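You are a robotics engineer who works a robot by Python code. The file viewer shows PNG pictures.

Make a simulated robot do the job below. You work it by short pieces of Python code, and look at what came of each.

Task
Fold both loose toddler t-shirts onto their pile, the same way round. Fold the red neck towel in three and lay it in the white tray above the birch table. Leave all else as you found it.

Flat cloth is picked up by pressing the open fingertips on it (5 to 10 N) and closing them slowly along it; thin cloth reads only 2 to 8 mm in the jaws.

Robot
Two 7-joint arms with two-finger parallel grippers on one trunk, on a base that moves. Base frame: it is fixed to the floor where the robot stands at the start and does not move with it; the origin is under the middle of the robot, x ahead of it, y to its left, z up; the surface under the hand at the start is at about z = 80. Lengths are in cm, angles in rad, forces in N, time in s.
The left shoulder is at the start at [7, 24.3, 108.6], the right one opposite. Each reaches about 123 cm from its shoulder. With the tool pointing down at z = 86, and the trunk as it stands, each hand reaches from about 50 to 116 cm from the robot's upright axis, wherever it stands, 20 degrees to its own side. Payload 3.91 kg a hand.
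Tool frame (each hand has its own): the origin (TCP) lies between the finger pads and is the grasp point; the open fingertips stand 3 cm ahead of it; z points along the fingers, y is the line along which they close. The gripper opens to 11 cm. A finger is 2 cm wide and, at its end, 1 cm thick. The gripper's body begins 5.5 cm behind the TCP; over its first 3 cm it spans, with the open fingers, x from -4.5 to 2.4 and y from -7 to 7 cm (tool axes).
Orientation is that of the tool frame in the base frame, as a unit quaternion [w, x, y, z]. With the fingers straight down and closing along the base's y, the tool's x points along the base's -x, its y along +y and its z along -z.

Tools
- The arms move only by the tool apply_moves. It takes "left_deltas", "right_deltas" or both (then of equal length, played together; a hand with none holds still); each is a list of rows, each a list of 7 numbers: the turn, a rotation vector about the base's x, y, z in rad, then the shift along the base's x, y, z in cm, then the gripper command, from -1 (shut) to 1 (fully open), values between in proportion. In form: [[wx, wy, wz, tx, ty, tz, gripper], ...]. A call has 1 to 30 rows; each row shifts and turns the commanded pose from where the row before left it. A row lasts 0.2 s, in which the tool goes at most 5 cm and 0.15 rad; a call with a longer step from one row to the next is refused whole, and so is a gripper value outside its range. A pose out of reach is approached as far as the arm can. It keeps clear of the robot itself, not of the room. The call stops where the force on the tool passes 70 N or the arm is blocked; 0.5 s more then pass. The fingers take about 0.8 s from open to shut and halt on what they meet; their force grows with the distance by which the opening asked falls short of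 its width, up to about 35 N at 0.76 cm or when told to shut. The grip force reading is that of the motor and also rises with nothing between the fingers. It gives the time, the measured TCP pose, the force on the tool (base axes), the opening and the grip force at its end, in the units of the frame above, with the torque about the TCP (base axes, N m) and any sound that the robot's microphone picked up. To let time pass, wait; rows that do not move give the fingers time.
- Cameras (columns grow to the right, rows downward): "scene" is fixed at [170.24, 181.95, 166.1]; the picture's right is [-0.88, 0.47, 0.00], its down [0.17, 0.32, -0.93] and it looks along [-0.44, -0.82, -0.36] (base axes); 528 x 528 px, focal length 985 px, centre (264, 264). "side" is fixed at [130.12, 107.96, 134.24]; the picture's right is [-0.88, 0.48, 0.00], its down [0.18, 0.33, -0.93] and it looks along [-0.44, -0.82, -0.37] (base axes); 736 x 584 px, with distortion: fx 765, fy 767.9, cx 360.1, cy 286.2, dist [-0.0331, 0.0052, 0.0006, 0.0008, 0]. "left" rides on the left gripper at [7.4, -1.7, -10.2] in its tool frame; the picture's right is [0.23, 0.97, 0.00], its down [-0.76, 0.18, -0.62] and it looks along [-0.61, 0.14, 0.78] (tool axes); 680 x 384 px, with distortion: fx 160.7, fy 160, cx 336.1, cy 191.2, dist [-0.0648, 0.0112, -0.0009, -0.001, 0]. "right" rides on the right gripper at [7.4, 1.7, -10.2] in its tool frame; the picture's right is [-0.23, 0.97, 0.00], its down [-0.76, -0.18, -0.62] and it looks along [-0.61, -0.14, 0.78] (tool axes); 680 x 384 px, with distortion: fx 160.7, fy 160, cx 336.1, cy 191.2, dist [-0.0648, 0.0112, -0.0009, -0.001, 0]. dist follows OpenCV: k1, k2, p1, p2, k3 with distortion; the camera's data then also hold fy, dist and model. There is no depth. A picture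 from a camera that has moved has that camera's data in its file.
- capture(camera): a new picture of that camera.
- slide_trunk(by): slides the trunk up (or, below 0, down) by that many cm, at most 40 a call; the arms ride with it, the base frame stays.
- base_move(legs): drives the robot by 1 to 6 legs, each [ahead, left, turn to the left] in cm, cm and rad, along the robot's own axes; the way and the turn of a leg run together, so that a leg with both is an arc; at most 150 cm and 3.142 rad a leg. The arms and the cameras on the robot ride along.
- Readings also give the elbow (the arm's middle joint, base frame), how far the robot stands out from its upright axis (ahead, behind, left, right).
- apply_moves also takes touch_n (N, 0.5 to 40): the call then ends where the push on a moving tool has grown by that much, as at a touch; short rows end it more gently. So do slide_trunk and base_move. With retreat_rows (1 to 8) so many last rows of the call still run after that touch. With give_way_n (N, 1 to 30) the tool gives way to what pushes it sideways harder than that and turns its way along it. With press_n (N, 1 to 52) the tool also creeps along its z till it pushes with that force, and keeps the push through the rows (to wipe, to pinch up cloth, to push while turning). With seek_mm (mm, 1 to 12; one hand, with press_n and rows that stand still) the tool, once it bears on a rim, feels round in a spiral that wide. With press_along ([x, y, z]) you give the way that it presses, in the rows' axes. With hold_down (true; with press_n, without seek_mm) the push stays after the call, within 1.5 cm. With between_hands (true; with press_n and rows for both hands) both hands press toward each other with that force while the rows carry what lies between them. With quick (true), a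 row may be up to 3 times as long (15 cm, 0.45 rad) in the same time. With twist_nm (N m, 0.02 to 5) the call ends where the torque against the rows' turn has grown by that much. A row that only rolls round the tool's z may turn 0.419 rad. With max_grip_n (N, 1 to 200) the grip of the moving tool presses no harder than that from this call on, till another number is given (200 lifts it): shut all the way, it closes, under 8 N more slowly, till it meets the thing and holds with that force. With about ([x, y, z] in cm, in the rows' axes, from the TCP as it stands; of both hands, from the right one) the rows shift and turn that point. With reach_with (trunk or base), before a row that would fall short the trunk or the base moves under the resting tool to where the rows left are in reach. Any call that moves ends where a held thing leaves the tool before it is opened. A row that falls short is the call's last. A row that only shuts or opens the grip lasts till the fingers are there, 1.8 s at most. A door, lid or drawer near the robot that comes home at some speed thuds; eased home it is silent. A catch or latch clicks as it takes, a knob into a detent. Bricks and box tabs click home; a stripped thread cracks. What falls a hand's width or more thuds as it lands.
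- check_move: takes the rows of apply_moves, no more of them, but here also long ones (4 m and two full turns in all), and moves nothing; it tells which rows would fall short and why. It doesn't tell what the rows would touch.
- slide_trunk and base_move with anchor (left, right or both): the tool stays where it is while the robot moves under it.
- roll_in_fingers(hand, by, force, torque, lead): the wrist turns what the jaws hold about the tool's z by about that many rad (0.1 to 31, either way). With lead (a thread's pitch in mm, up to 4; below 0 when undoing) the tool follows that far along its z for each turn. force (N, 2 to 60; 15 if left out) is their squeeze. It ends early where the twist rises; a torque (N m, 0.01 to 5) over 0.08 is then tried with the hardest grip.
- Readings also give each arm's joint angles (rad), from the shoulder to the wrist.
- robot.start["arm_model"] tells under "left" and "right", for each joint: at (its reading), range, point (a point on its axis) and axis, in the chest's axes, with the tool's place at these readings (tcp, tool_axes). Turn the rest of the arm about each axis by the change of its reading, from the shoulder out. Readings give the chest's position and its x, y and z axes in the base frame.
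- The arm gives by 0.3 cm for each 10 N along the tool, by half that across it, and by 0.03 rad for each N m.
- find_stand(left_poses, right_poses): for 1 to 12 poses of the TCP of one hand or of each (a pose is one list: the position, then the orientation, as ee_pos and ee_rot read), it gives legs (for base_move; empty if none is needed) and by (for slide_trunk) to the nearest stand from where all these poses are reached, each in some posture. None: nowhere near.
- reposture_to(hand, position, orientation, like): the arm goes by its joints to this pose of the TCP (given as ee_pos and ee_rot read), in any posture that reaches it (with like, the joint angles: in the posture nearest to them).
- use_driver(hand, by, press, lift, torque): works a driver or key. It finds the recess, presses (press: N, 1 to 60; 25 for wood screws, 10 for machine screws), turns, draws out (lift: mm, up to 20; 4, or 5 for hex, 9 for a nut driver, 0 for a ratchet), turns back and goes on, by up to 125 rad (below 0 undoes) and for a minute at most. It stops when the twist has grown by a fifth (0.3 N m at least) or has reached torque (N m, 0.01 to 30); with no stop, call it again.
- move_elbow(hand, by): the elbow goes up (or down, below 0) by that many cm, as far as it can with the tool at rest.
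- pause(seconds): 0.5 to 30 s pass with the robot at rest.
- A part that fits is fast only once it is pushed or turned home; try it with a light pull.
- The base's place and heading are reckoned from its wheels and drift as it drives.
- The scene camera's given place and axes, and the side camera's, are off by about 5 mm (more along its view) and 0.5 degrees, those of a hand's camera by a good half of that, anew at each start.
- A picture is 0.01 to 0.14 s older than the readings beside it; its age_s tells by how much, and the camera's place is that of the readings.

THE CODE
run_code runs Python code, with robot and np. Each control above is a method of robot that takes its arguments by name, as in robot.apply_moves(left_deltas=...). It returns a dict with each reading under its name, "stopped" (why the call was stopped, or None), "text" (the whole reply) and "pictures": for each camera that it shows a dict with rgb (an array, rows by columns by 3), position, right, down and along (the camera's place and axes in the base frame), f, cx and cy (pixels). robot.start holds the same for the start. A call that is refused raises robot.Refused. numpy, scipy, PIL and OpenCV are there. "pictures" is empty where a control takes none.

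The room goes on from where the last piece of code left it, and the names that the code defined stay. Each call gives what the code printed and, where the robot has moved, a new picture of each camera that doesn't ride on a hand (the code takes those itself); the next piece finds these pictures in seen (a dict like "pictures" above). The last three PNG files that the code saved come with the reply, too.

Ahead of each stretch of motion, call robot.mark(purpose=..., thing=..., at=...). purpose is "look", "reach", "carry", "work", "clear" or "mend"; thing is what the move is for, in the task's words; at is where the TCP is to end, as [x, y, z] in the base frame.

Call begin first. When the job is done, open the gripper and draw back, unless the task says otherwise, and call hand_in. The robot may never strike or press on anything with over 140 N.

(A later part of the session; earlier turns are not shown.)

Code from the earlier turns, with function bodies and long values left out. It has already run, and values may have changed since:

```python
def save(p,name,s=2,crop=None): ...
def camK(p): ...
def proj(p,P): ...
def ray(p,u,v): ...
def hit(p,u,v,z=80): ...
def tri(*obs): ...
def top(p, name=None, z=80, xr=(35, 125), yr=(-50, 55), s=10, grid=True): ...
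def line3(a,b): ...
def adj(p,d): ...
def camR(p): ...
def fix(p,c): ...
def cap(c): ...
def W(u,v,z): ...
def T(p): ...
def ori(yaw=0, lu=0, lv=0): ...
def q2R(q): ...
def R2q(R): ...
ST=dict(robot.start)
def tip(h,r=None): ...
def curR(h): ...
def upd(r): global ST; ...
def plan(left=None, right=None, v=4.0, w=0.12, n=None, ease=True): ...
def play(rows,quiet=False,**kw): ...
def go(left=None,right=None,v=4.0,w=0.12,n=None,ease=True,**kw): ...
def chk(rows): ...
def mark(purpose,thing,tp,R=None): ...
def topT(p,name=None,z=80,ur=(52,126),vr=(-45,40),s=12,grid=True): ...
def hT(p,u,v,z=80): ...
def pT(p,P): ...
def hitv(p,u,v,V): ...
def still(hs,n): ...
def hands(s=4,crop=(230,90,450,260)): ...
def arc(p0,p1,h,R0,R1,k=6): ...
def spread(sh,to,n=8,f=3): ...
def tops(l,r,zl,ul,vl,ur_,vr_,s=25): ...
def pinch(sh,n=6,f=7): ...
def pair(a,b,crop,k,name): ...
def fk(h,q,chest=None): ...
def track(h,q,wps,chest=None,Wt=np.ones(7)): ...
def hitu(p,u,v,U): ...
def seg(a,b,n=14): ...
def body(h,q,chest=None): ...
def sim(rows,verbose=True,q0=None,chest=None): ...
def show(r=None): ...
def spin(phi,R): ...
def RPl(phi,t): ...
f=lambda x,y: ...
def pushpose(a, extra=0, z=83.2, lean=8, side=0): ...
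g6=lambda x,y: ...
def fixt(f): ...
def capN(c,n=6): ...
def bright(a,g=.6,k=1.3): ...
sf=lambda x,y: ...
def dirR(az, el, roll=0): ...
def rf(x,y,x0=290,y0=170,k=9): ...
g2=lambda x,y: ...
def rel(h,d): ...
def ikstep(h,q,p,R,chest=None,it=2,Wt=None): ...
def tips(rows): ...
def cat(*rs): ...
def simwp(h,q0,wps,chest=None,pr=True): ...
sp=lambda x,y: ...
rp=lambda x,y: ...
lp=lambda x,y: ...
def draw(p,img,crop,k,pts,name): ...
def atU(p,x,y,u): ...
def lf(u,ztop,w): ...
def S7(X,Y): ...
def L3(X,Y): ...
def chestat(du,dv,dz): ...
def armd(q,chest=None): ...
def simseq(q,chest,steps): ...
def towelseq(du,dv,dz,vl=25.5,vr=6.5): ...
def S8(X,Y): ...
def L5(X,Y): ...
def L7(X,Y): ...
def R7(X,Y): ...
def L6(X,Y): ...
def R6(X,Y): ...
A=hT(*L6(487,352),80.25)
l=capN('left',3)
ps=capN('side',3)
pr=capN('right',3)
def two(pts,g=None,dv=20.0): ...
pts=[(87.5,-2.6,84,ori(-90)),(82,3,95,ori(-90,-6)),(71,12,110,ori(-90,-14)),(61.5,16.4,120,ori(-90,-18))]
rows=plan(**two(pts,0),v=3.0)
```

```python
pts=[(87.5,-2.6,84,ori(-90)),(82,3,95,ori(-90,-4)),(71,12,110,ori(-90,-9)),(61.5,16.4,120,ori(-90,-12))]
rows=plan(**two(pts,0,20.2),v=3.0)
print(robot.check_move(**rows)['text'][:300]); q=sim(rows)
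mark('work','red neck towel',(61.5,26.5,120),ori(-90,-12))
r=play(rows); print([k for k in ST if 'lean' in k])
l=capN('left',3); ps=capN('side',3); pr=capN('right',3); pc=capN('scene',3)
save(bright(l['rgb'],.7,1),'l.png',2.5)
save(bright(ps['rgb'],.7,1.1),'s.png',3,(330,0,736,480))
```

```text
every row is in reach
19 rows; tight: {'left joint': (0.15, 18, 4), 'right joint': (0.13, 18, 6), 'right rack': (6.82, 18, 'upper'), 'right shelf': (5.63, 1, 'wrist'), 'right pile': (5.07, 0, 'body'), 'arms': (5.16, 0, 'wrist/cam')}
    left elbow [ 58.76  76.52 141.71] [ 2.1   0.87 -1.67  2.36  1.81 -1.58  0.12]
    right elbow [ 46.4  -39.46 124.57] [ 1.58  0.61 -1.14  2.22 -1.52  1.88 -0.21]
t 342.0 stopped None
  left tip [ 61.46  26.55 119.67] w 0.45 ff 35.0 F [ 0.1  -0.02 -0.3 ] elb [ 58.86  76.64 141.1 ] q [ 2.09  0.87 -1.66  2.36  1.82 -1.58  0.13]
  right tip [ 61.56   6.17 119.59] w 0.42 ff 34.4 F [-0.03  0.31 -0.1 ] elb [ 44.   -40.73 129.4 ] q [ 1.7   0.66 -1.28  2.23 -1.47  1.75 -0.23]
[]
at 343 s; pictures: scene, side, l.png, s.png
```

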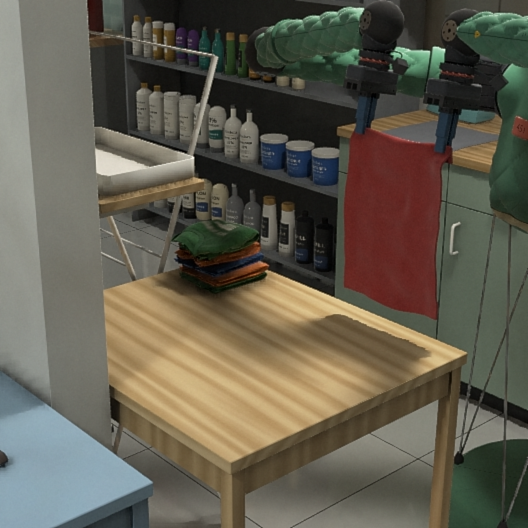

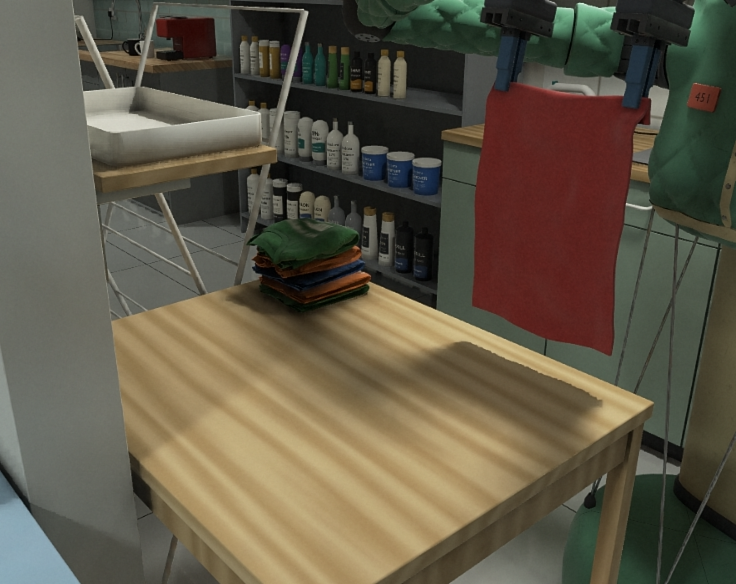

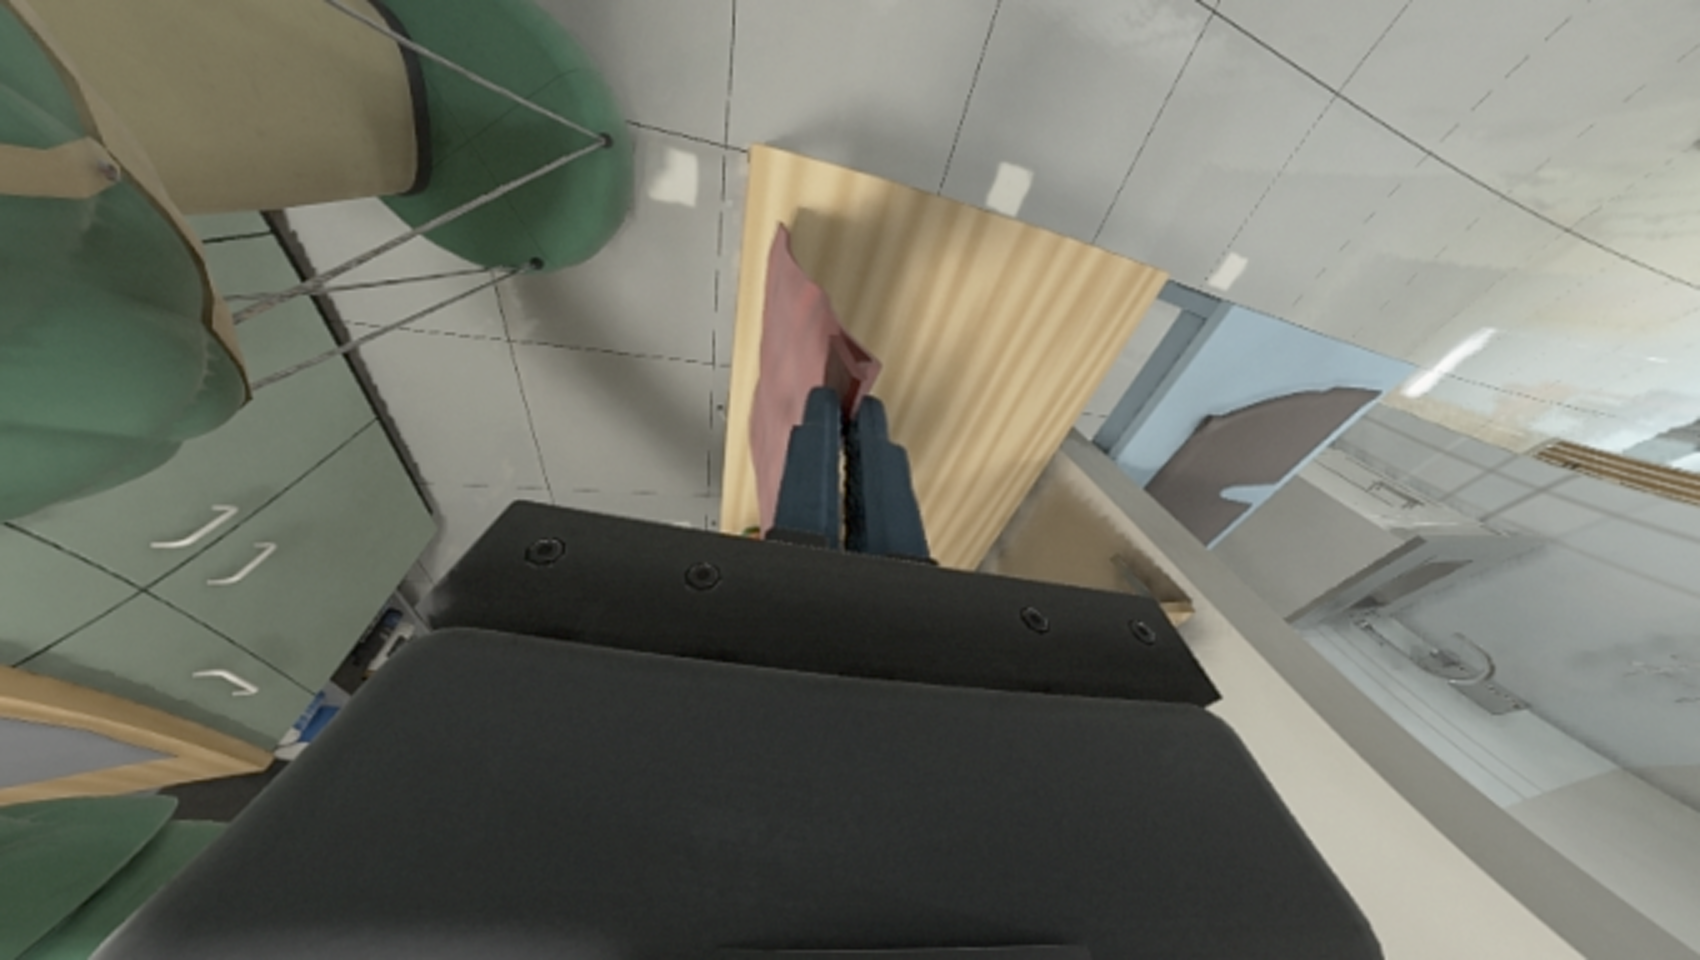

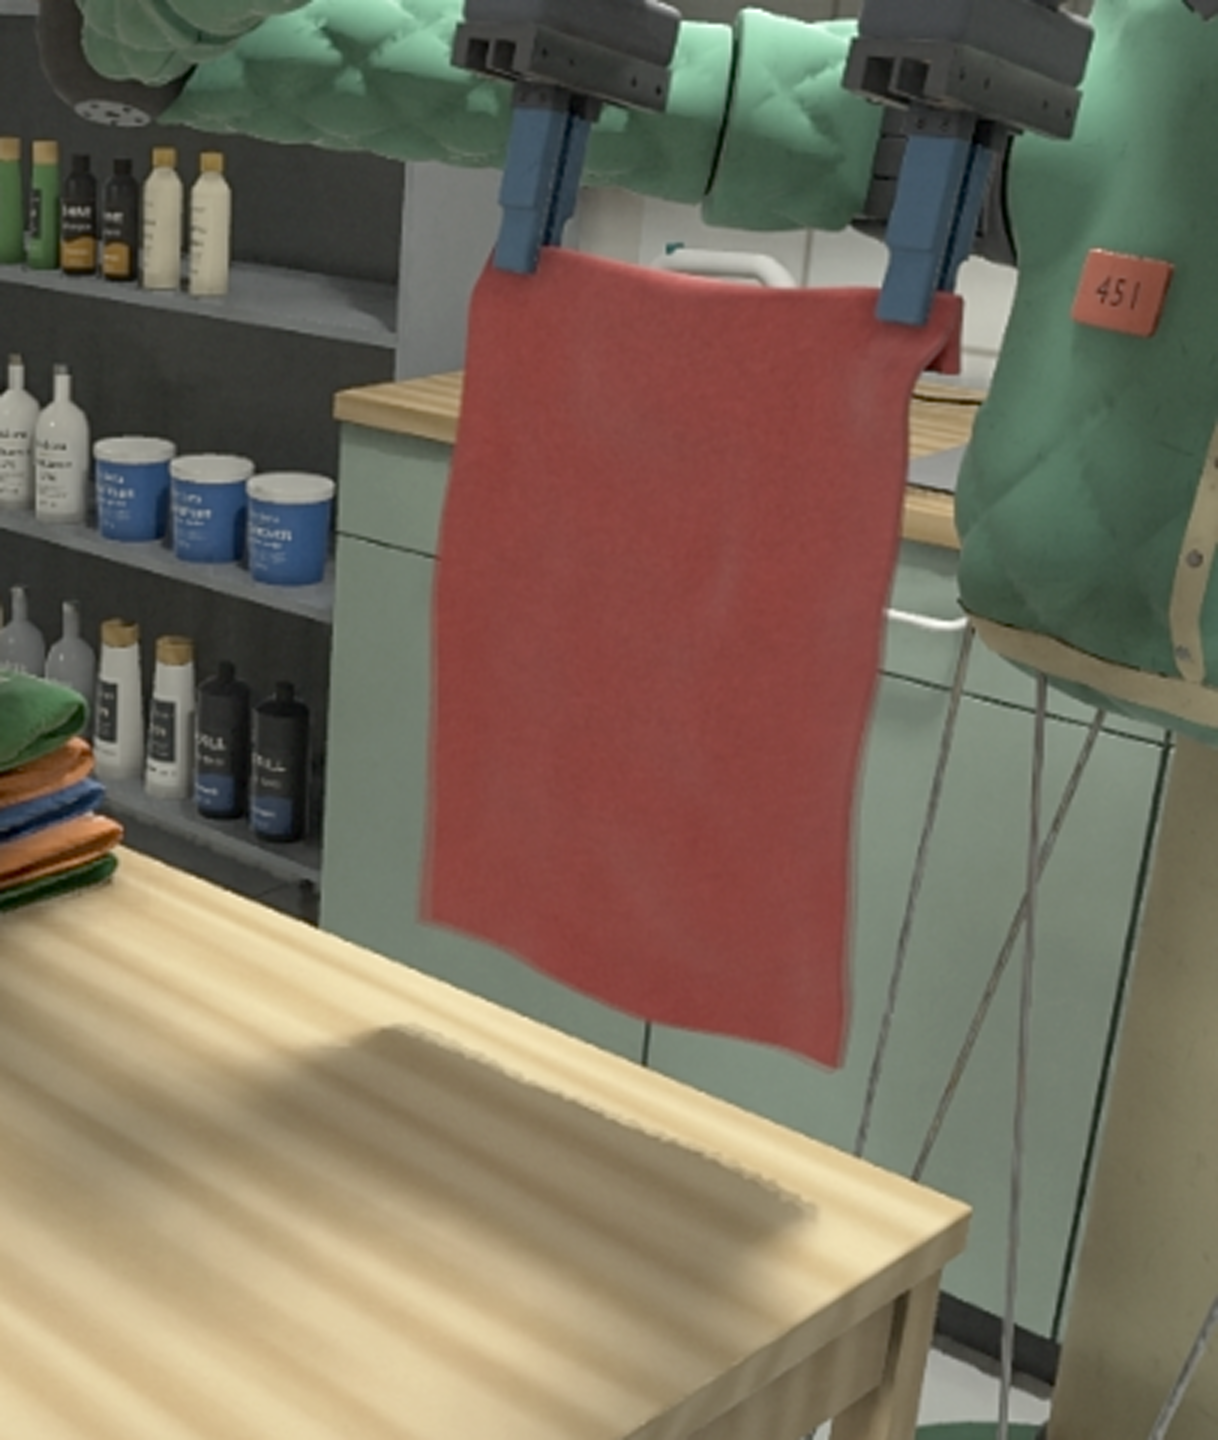

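```python
ps=cap('side');l=cap('left')
def S3(X,Y): return (ps,330+X/3,Y/3)
for nm,P in dict(bl=(840,1068),br=(425,920),topl=(960,295),shortend=(958,372),topr=(545,247),tipL=(905,322),tipR=(518,271)).items():
    print(nm,[tuple(map(float,atU(*S3(*P),u))) for u in (61,62,63)])
X,e=tri(S3(840,1068),(l,782/2.5,222/2.5));print(T(X),e)
save(bright(ps['rgb'],.7,1.1),'s.png',4,(440,40,700,380))
save(bright(l['rgb'],.7,1.1),'l.png',8,(270,70,400,220))
```

```text
bl [(61.0, 28.0, 85.3), (62.0, 28.5, 85.8), (63.0, 29.1, 86.4)]
br [(61.0, 2.3, 84.2), (62.0, 3.1, 84.8), (63.0, 3.9, 85.4)]
topl [(61.0, 28.4, 120.9), (62.0, 28.9, 121.0), (63.0, 29.5, 121.2)]
shortend [(61.0, 28.8, 117.8), (62.0, 29.3, 118.0), (63.0, 29.9, 118.1)]
topr [(61.0, 6.9, 120.6), (62.0, 7.7, 120.7), (63.0, 8.4, 120.9)]
tipL [(61.0, 26.1, 119.5), (62.0, 26.7, 119.6), (63.0, 27.2, 119.8)]
tipR [(61.0, 5.3, 119.3), (62.0, 6.2, 119.5), (63.0, 7.0, 119.6)]
[61.91 28.35 85.76] [0.1148179252494015, 0.1148179252494078]
at 348 s; pictures: s.png, l.png
```

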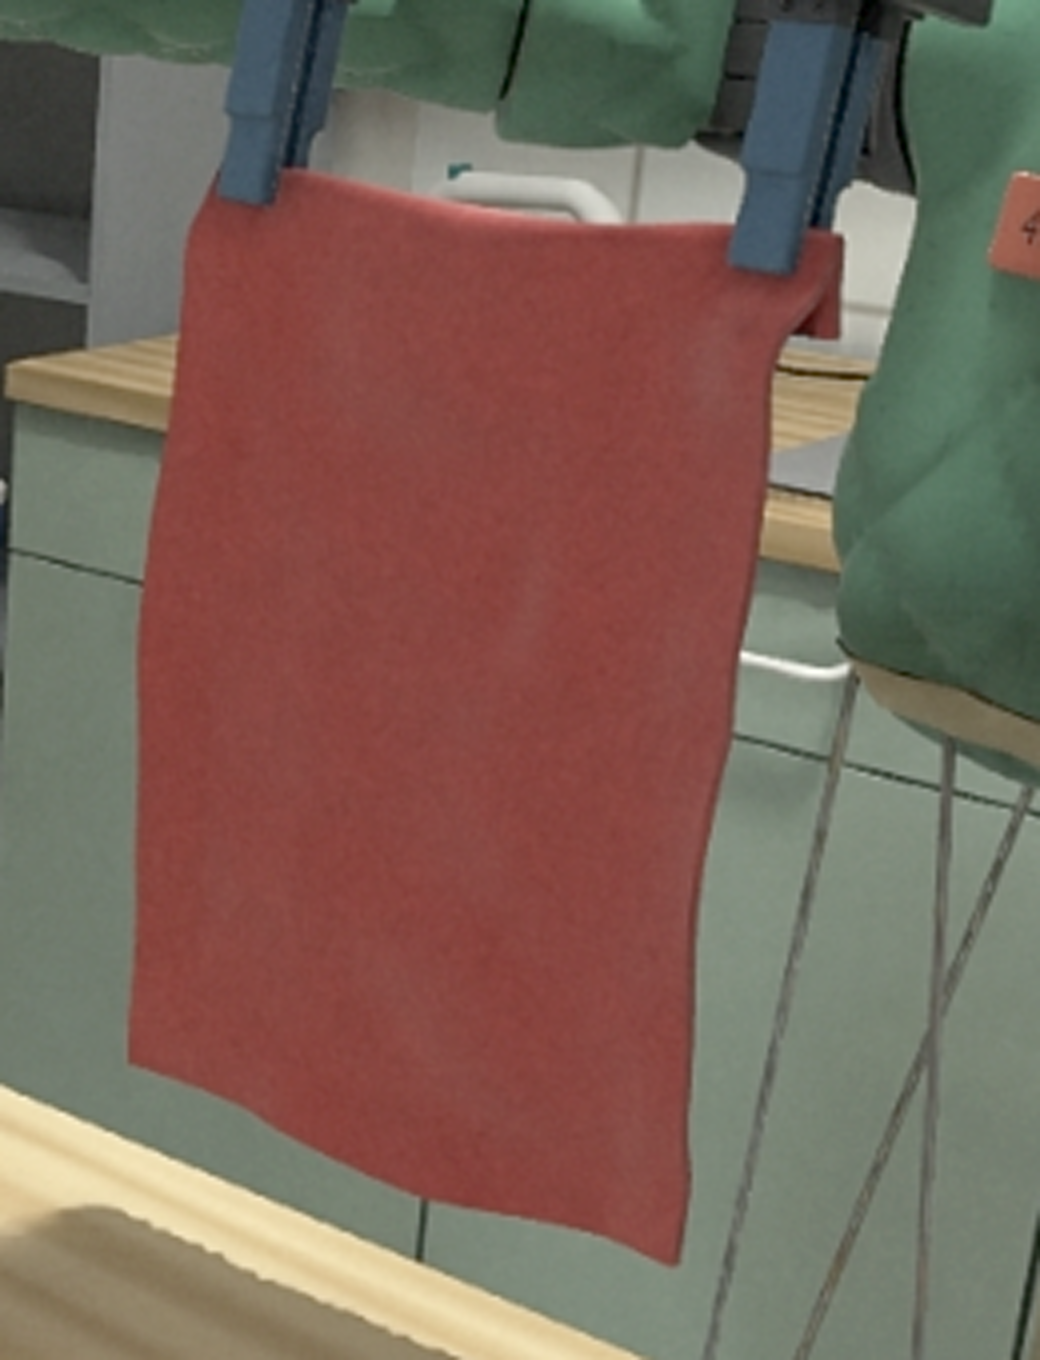

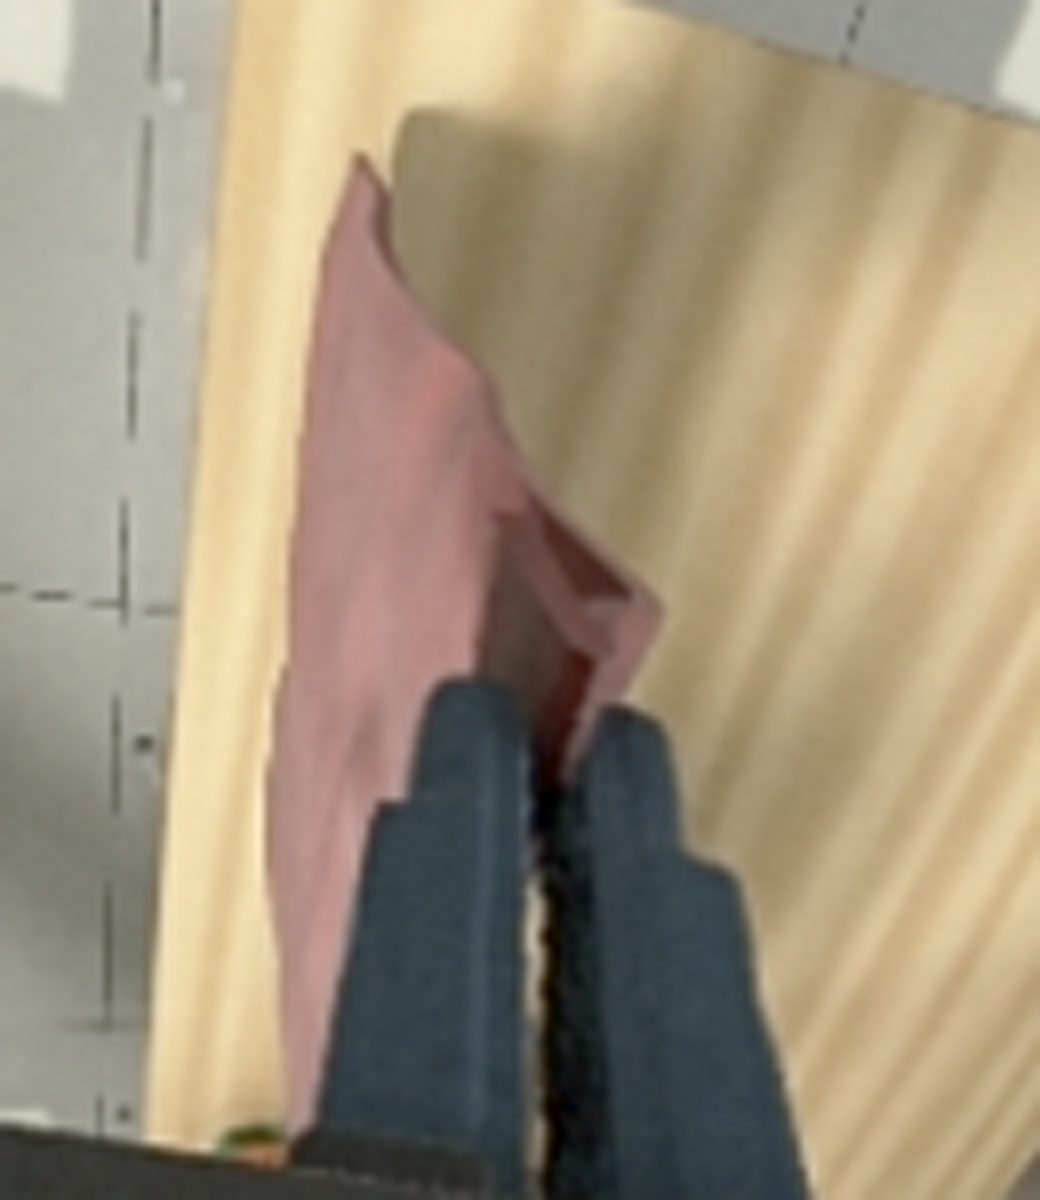

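```python
pts=[(60.6,16.4,115.0,ori(-90,-11)),(65,16.4,111.3,ori(-90,-9)),(76.5,16.4,100.4,ori(-90,-4)),(89.2,16.4,87.8,ori(-90,0))]
rows=plan(**two(pts,0,20.2),v=2.2)
print(robot.check_move(**rows)['text'][:300]); q=sim(rows)
mark('work','red neck towel',(89.2,26.5,87.8),ori(-90))
r=play(rows); print([k for k in ST if 'lean' in k])
l=capN('left',3); ps=capN('side',3); pr=capN('right',3)
save(bright(l['rgb'],.7,1),'l.png',2.5)
save(bright(pr['rgb'],.7,1),'r.png',2.5)
save(bright(ps['rgb'],.7,1.1),'s.png',4,(280,250,680,520))
```

```text
every row is in reach
22 rows; tight: {'left joint': (0.1, 2, 4), 'right joint': (0.24, 2, 4), 'right shelf': (4.87, 21, 'wrist'), 'arms': (5.3, 2, 'wrist/cam')}
    left elbow [ 66.89  69.73 124.32] [ 1.64  0.74 -1.89  1.72  1.57 -1.28 -0.38]
    right elbow [ 53.11 -29.29 113.33] [ 1.39  0.39 -1.53  1.48 -1.75  1.52 -0.7 ]
t 354.5 stopped None
  left tip [89.2  26.53 87.74] w 0.45 ff 34.6 F [-0.01  0.41 -0.2 ] elb [ 66.7   69.98 124.4 ] q [ 1.64  0.74 -1.89  1.72  1.57 -1.28 -0.38]
  right tip [89.23  6.38 87.68] w 0.42 ff 34.9 F [ 0.39 -0.09  0.2 ] elb [ 53.02 -29.22 113.5 ] q [ 1.39  0.39 -1.53  1.49 -1.75  1.52 -0.7 ]
[]
at 355 s; pictures: scene, side, l.png, r.png, s.png
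```

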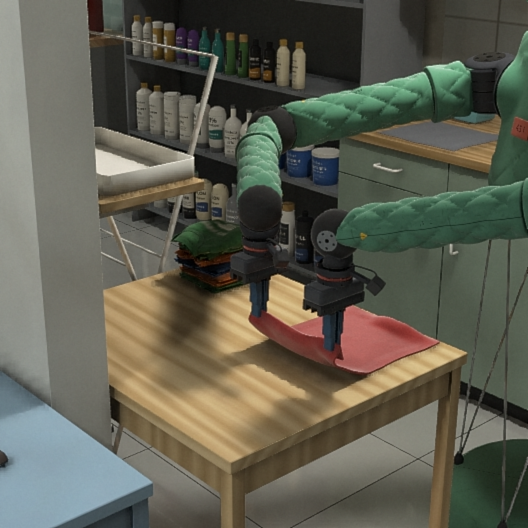

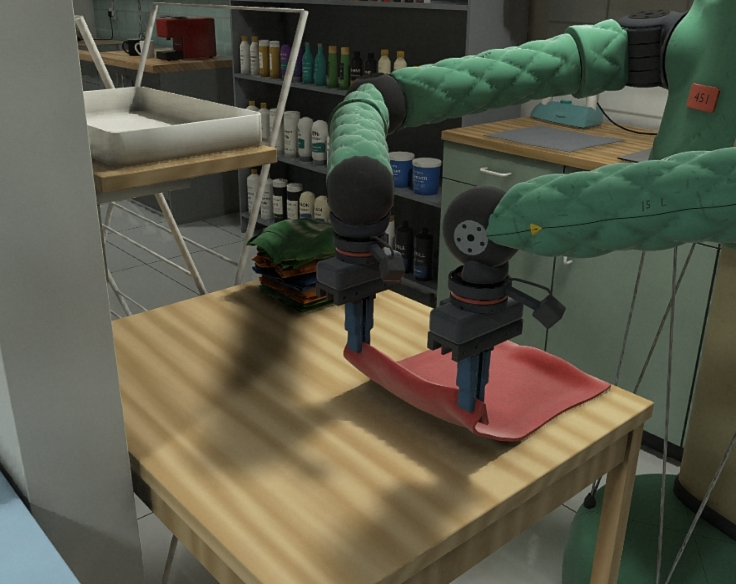

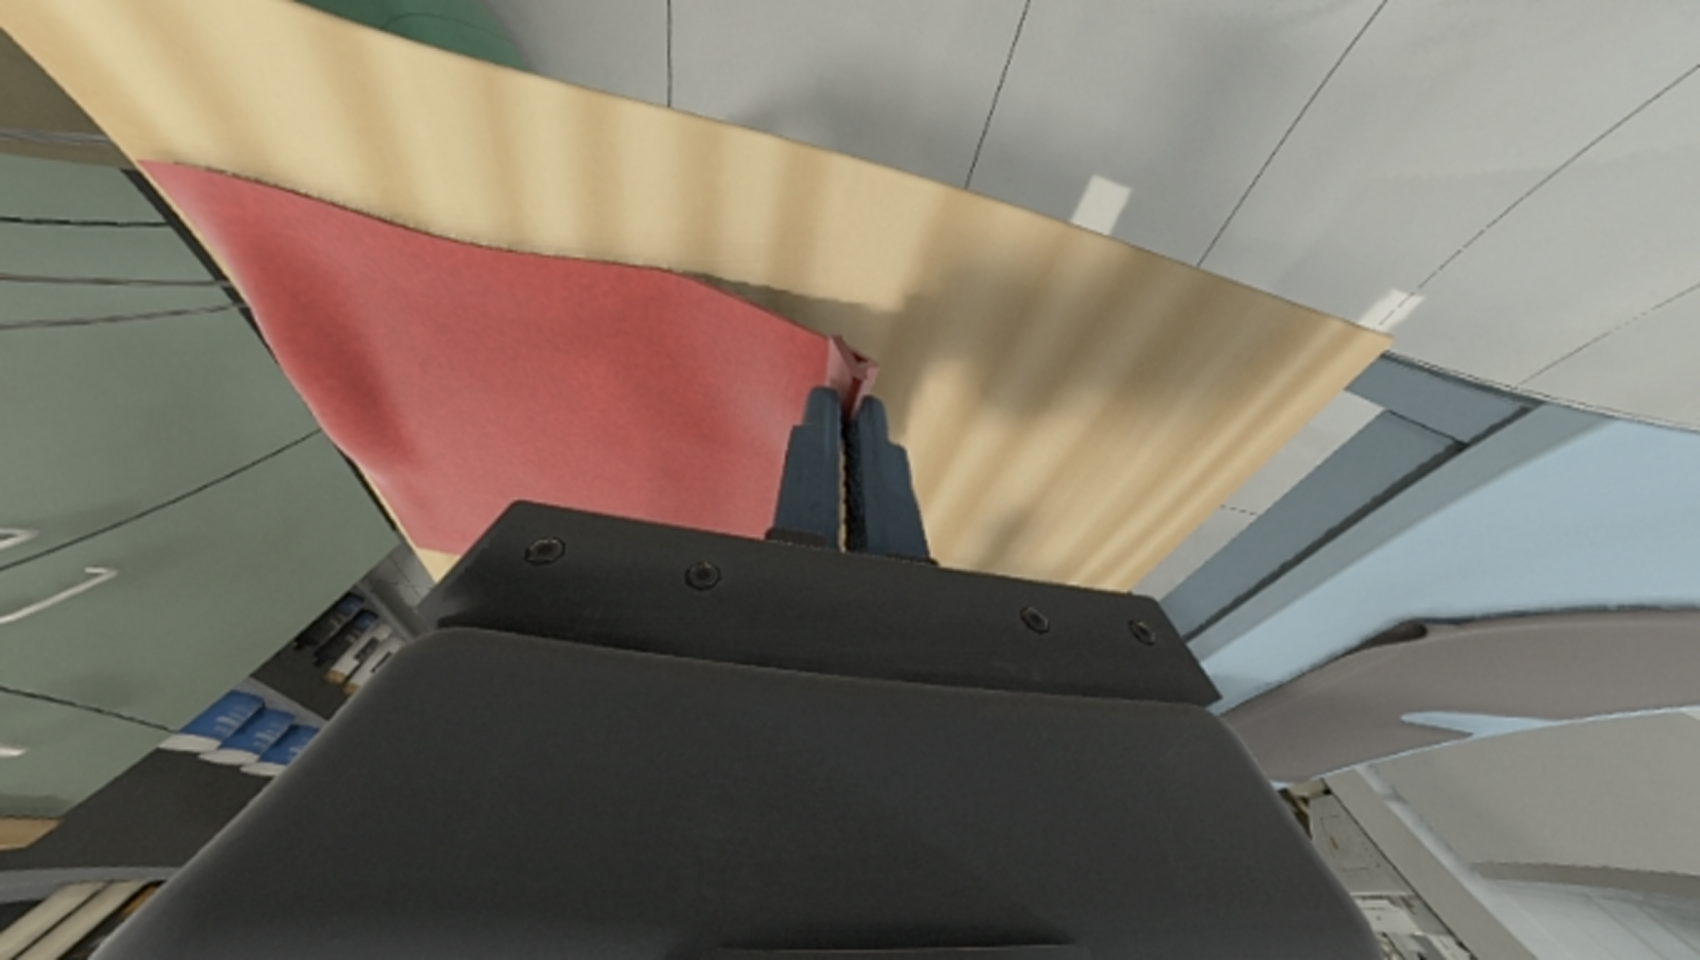

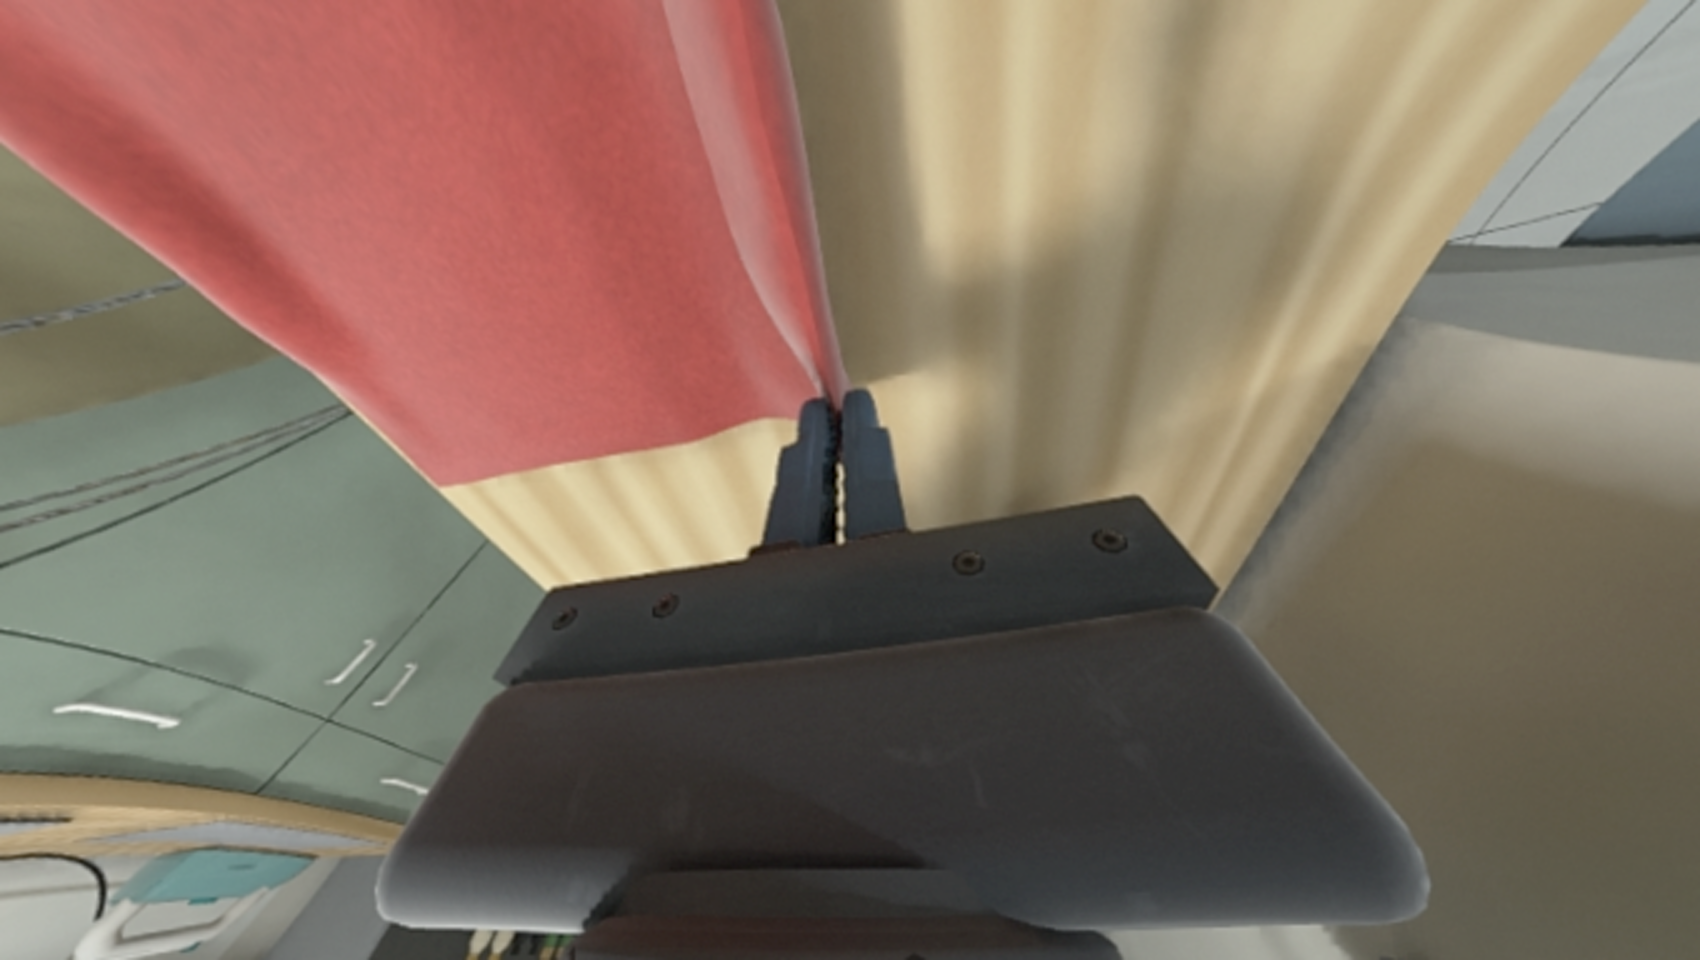

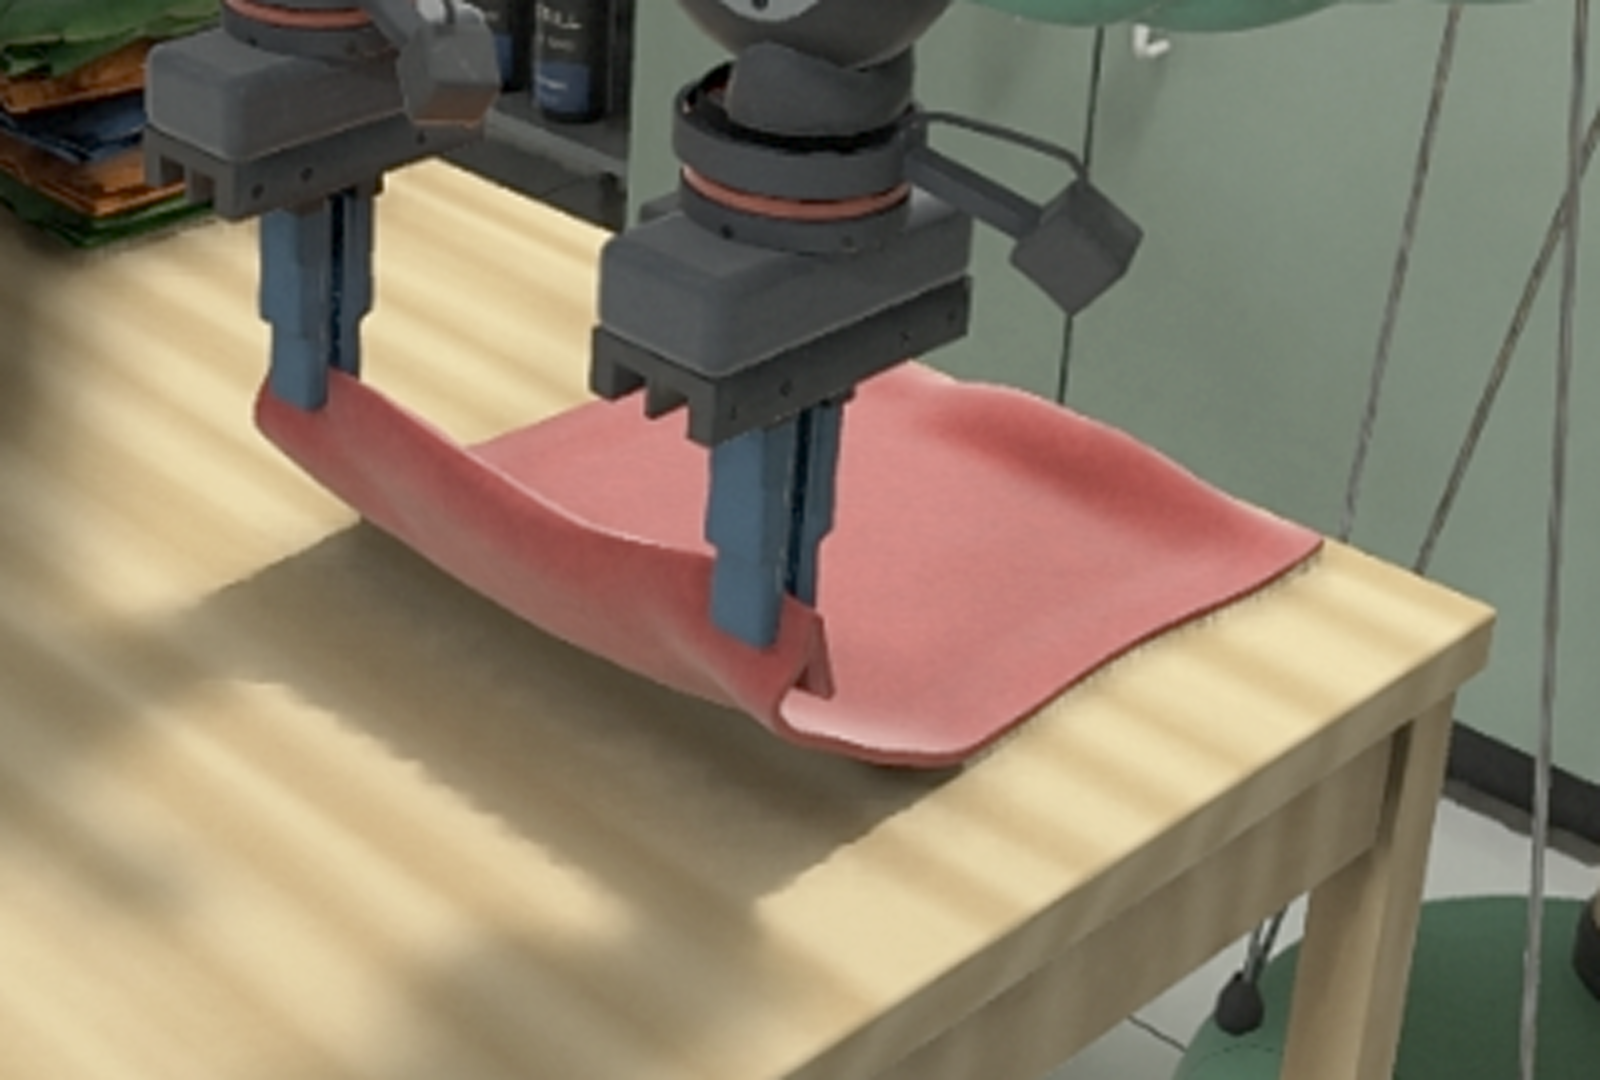

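```python
ps=capN('side',6);pc=capN('scene',6)
save(bright(ps['rgb'],.7,1.1),'s.png',12,(490,320,630,410))
save(bright(pc['rgb'],.7,1.1),'c.png',14,(340,290,450,360))
q=dict(l);q['rgb']=bright(l['rgb'],.7,1.0);topT(q,'t.png',80.3,(52,98),(-2,36),22)
print(hT(ps,280+1322/4,250+543/4,80.3),hT(l,138/2.5,160/2.5,80.3),hT(l,412/2.5,546/2.5,80.3),hT(pr,440/2.5,486/2.5,80.3))
```

```text
[60.09 28.23 80.3 ] [59.58 27.76 80.3 ] [59.32  3.35 80.3 ] [59.78  3.6  80.3 ]
at 355 s; pictures: s.png, c.png, t.png
```

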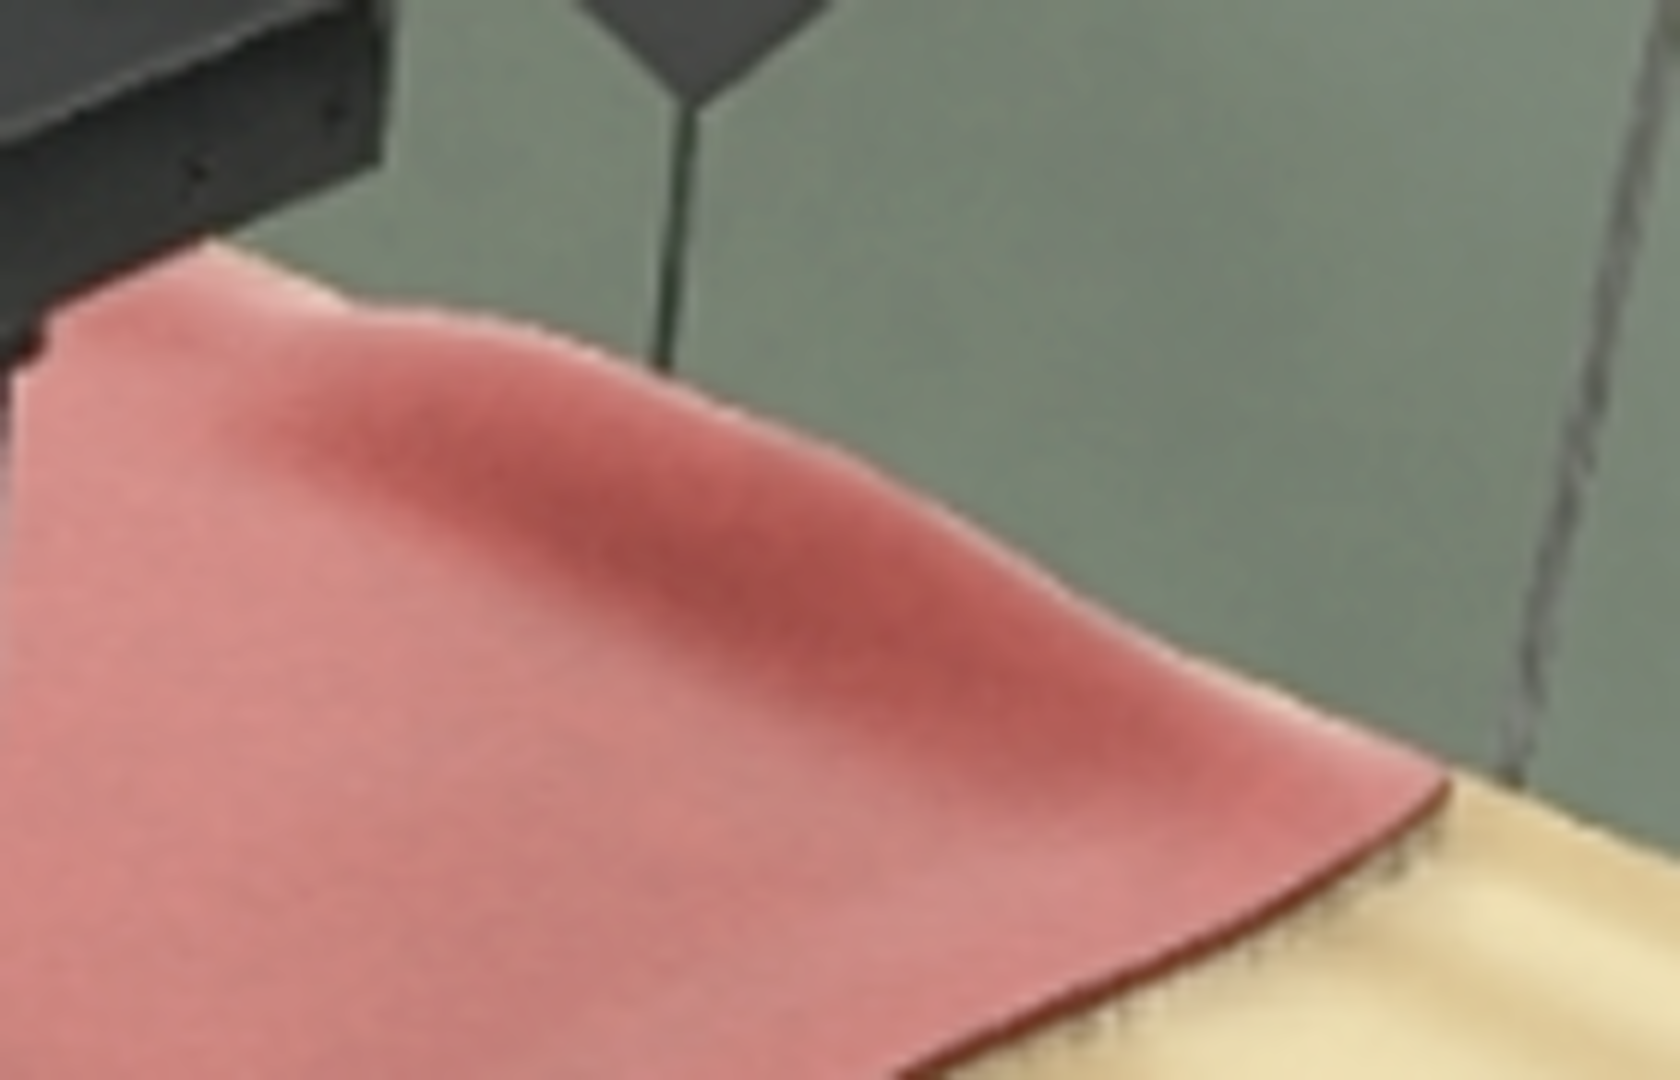

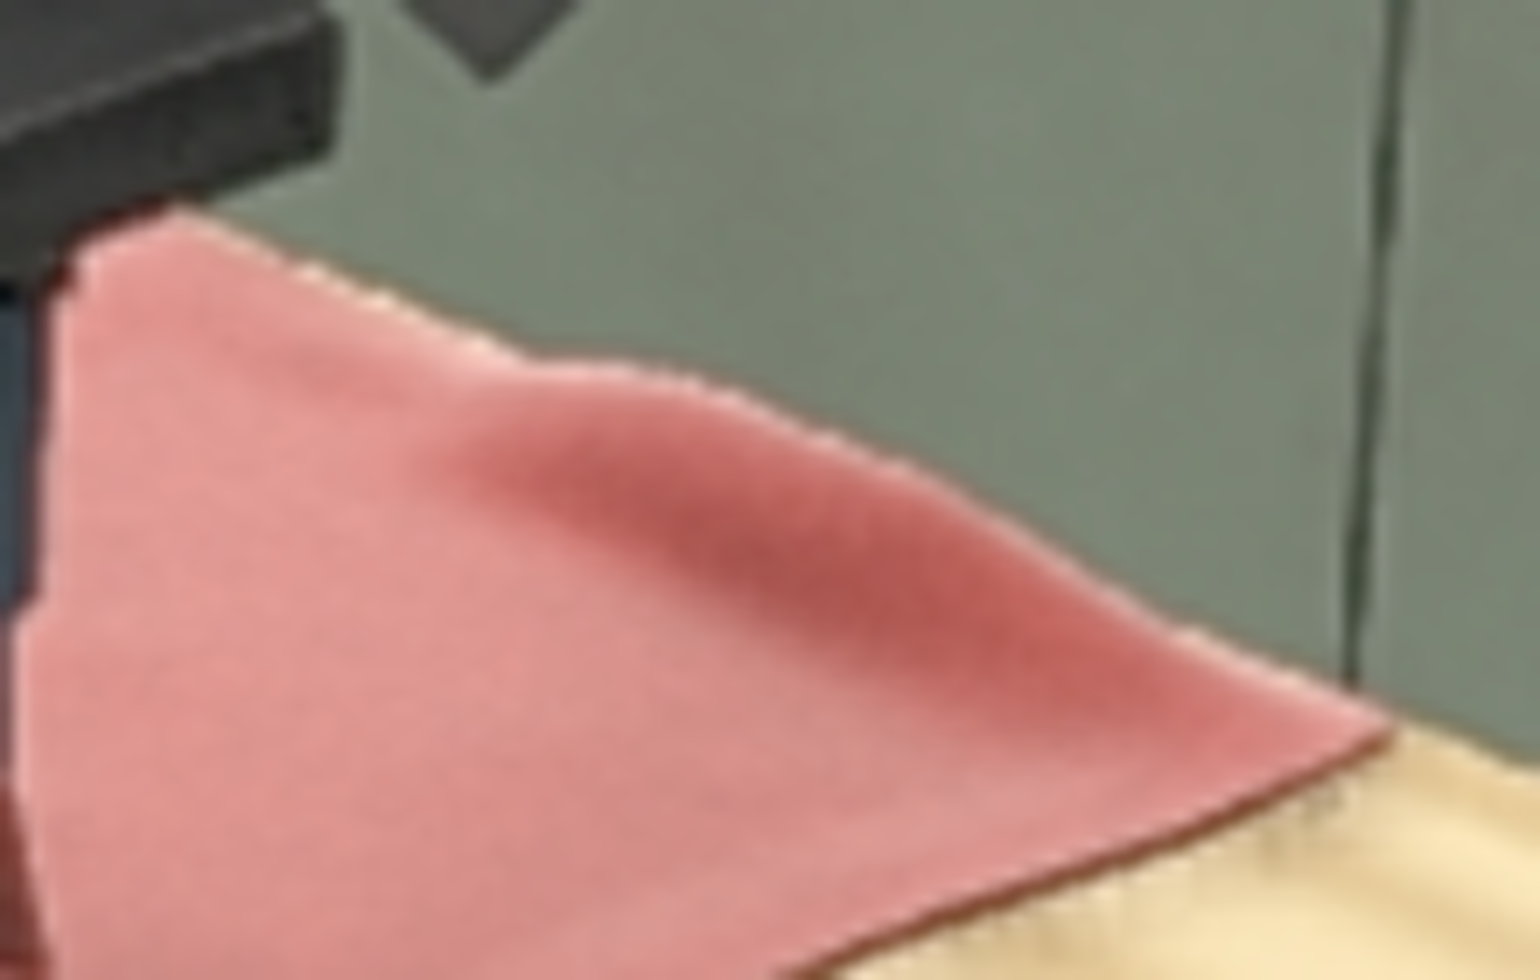

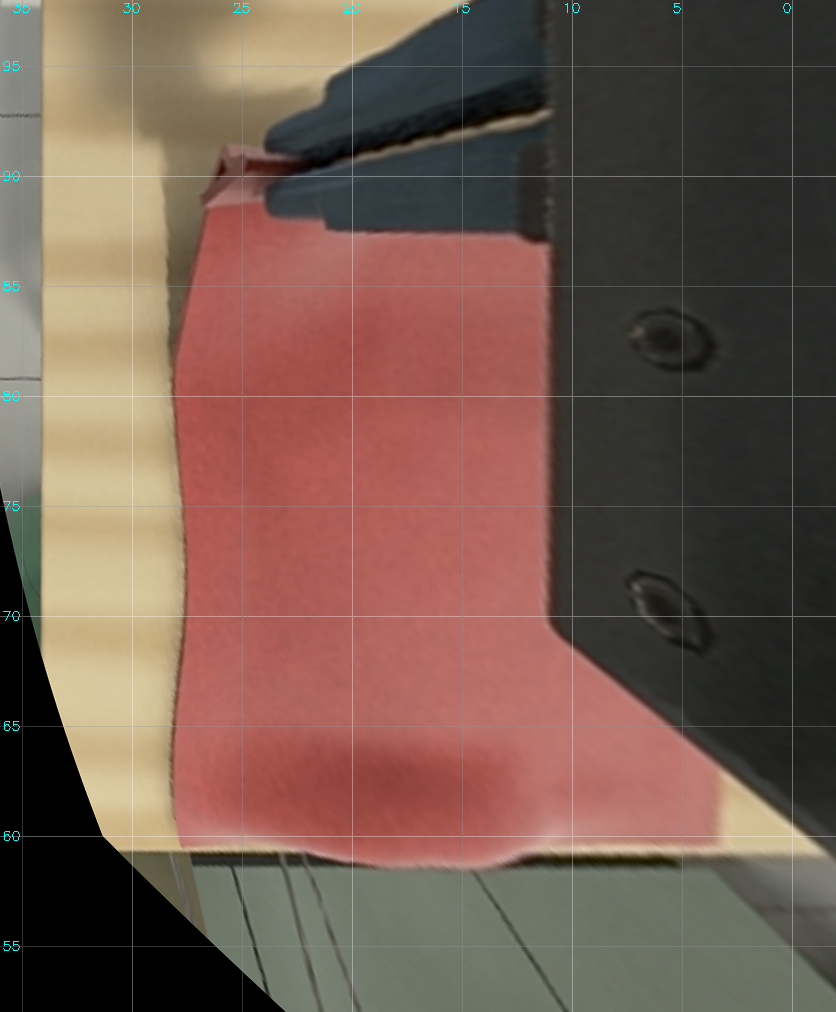

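```python
pts=[(94.2,16.3,86.0,ori(-90,-9))]
rows=plan(**two(pts,0,20.2),v=1.5,w=.06)
print(robot.check_move(**rows)['text'][:300]); q=sim(rows)
mark('work','red neck towel',(94.2,26.4,86),ori(-90,-9))
r=play(rows); print([k for k in ST if 'lean' in k])
l=capN('left',3); ps=capN('side',3); pr=capN('right',3)
q=dict(l);q['rgb']=bright(l['rgb'],.7,1.0);topT(q,'t.png',80.3,(52,100),(-2,36),20)
q=dict(pr);q['rgb']=bright(pr['rgb'],.7,1.0);topT(q,'t2.png',80.3,(52,100),(-2,36),20)
save(bright(ps['rgb'],.7,1.1),'s.png',4,(280,250,680,520))
```

```text
every row is in reach
5 rows; tight: {'right shelf': (3.86, 4, 'wrist'), 'arms': (5.37, 0, 'wrist/cam')}
    left elbow [ 67.76  68.69 123.67] [ 1.63  0.72 -1.91  1.67  1.42 -1.2  -0.35]
    right elbow [ 53.84 -28.29 112.57] [ 1.38  0.37 -1.54  1.43 -1.87  1.39 -0.72]
t 356.0 stopped None
  left tip [94.22 26.42 86.06] w 0.45 ff 35.2 F [-0.37  0.18  0.  ] elb [ 67.34  68.71 124.  ] q [ 1.63  0.72 -1.92  1.67  1.43 -1.2  -0.35]
  right tip [94.14  6.24 86.03] w 0.42 ff 35.0 F [-0.31 -0.03  0.3 ] elb [ 53.45 -28.19 112.7 ] q [ 1.38  0.37 -1.54  1.42 -1.86  1.4  -0.72]
[]
at 356 s; pictures: scene, side, t.png, t2.png, s.png
```

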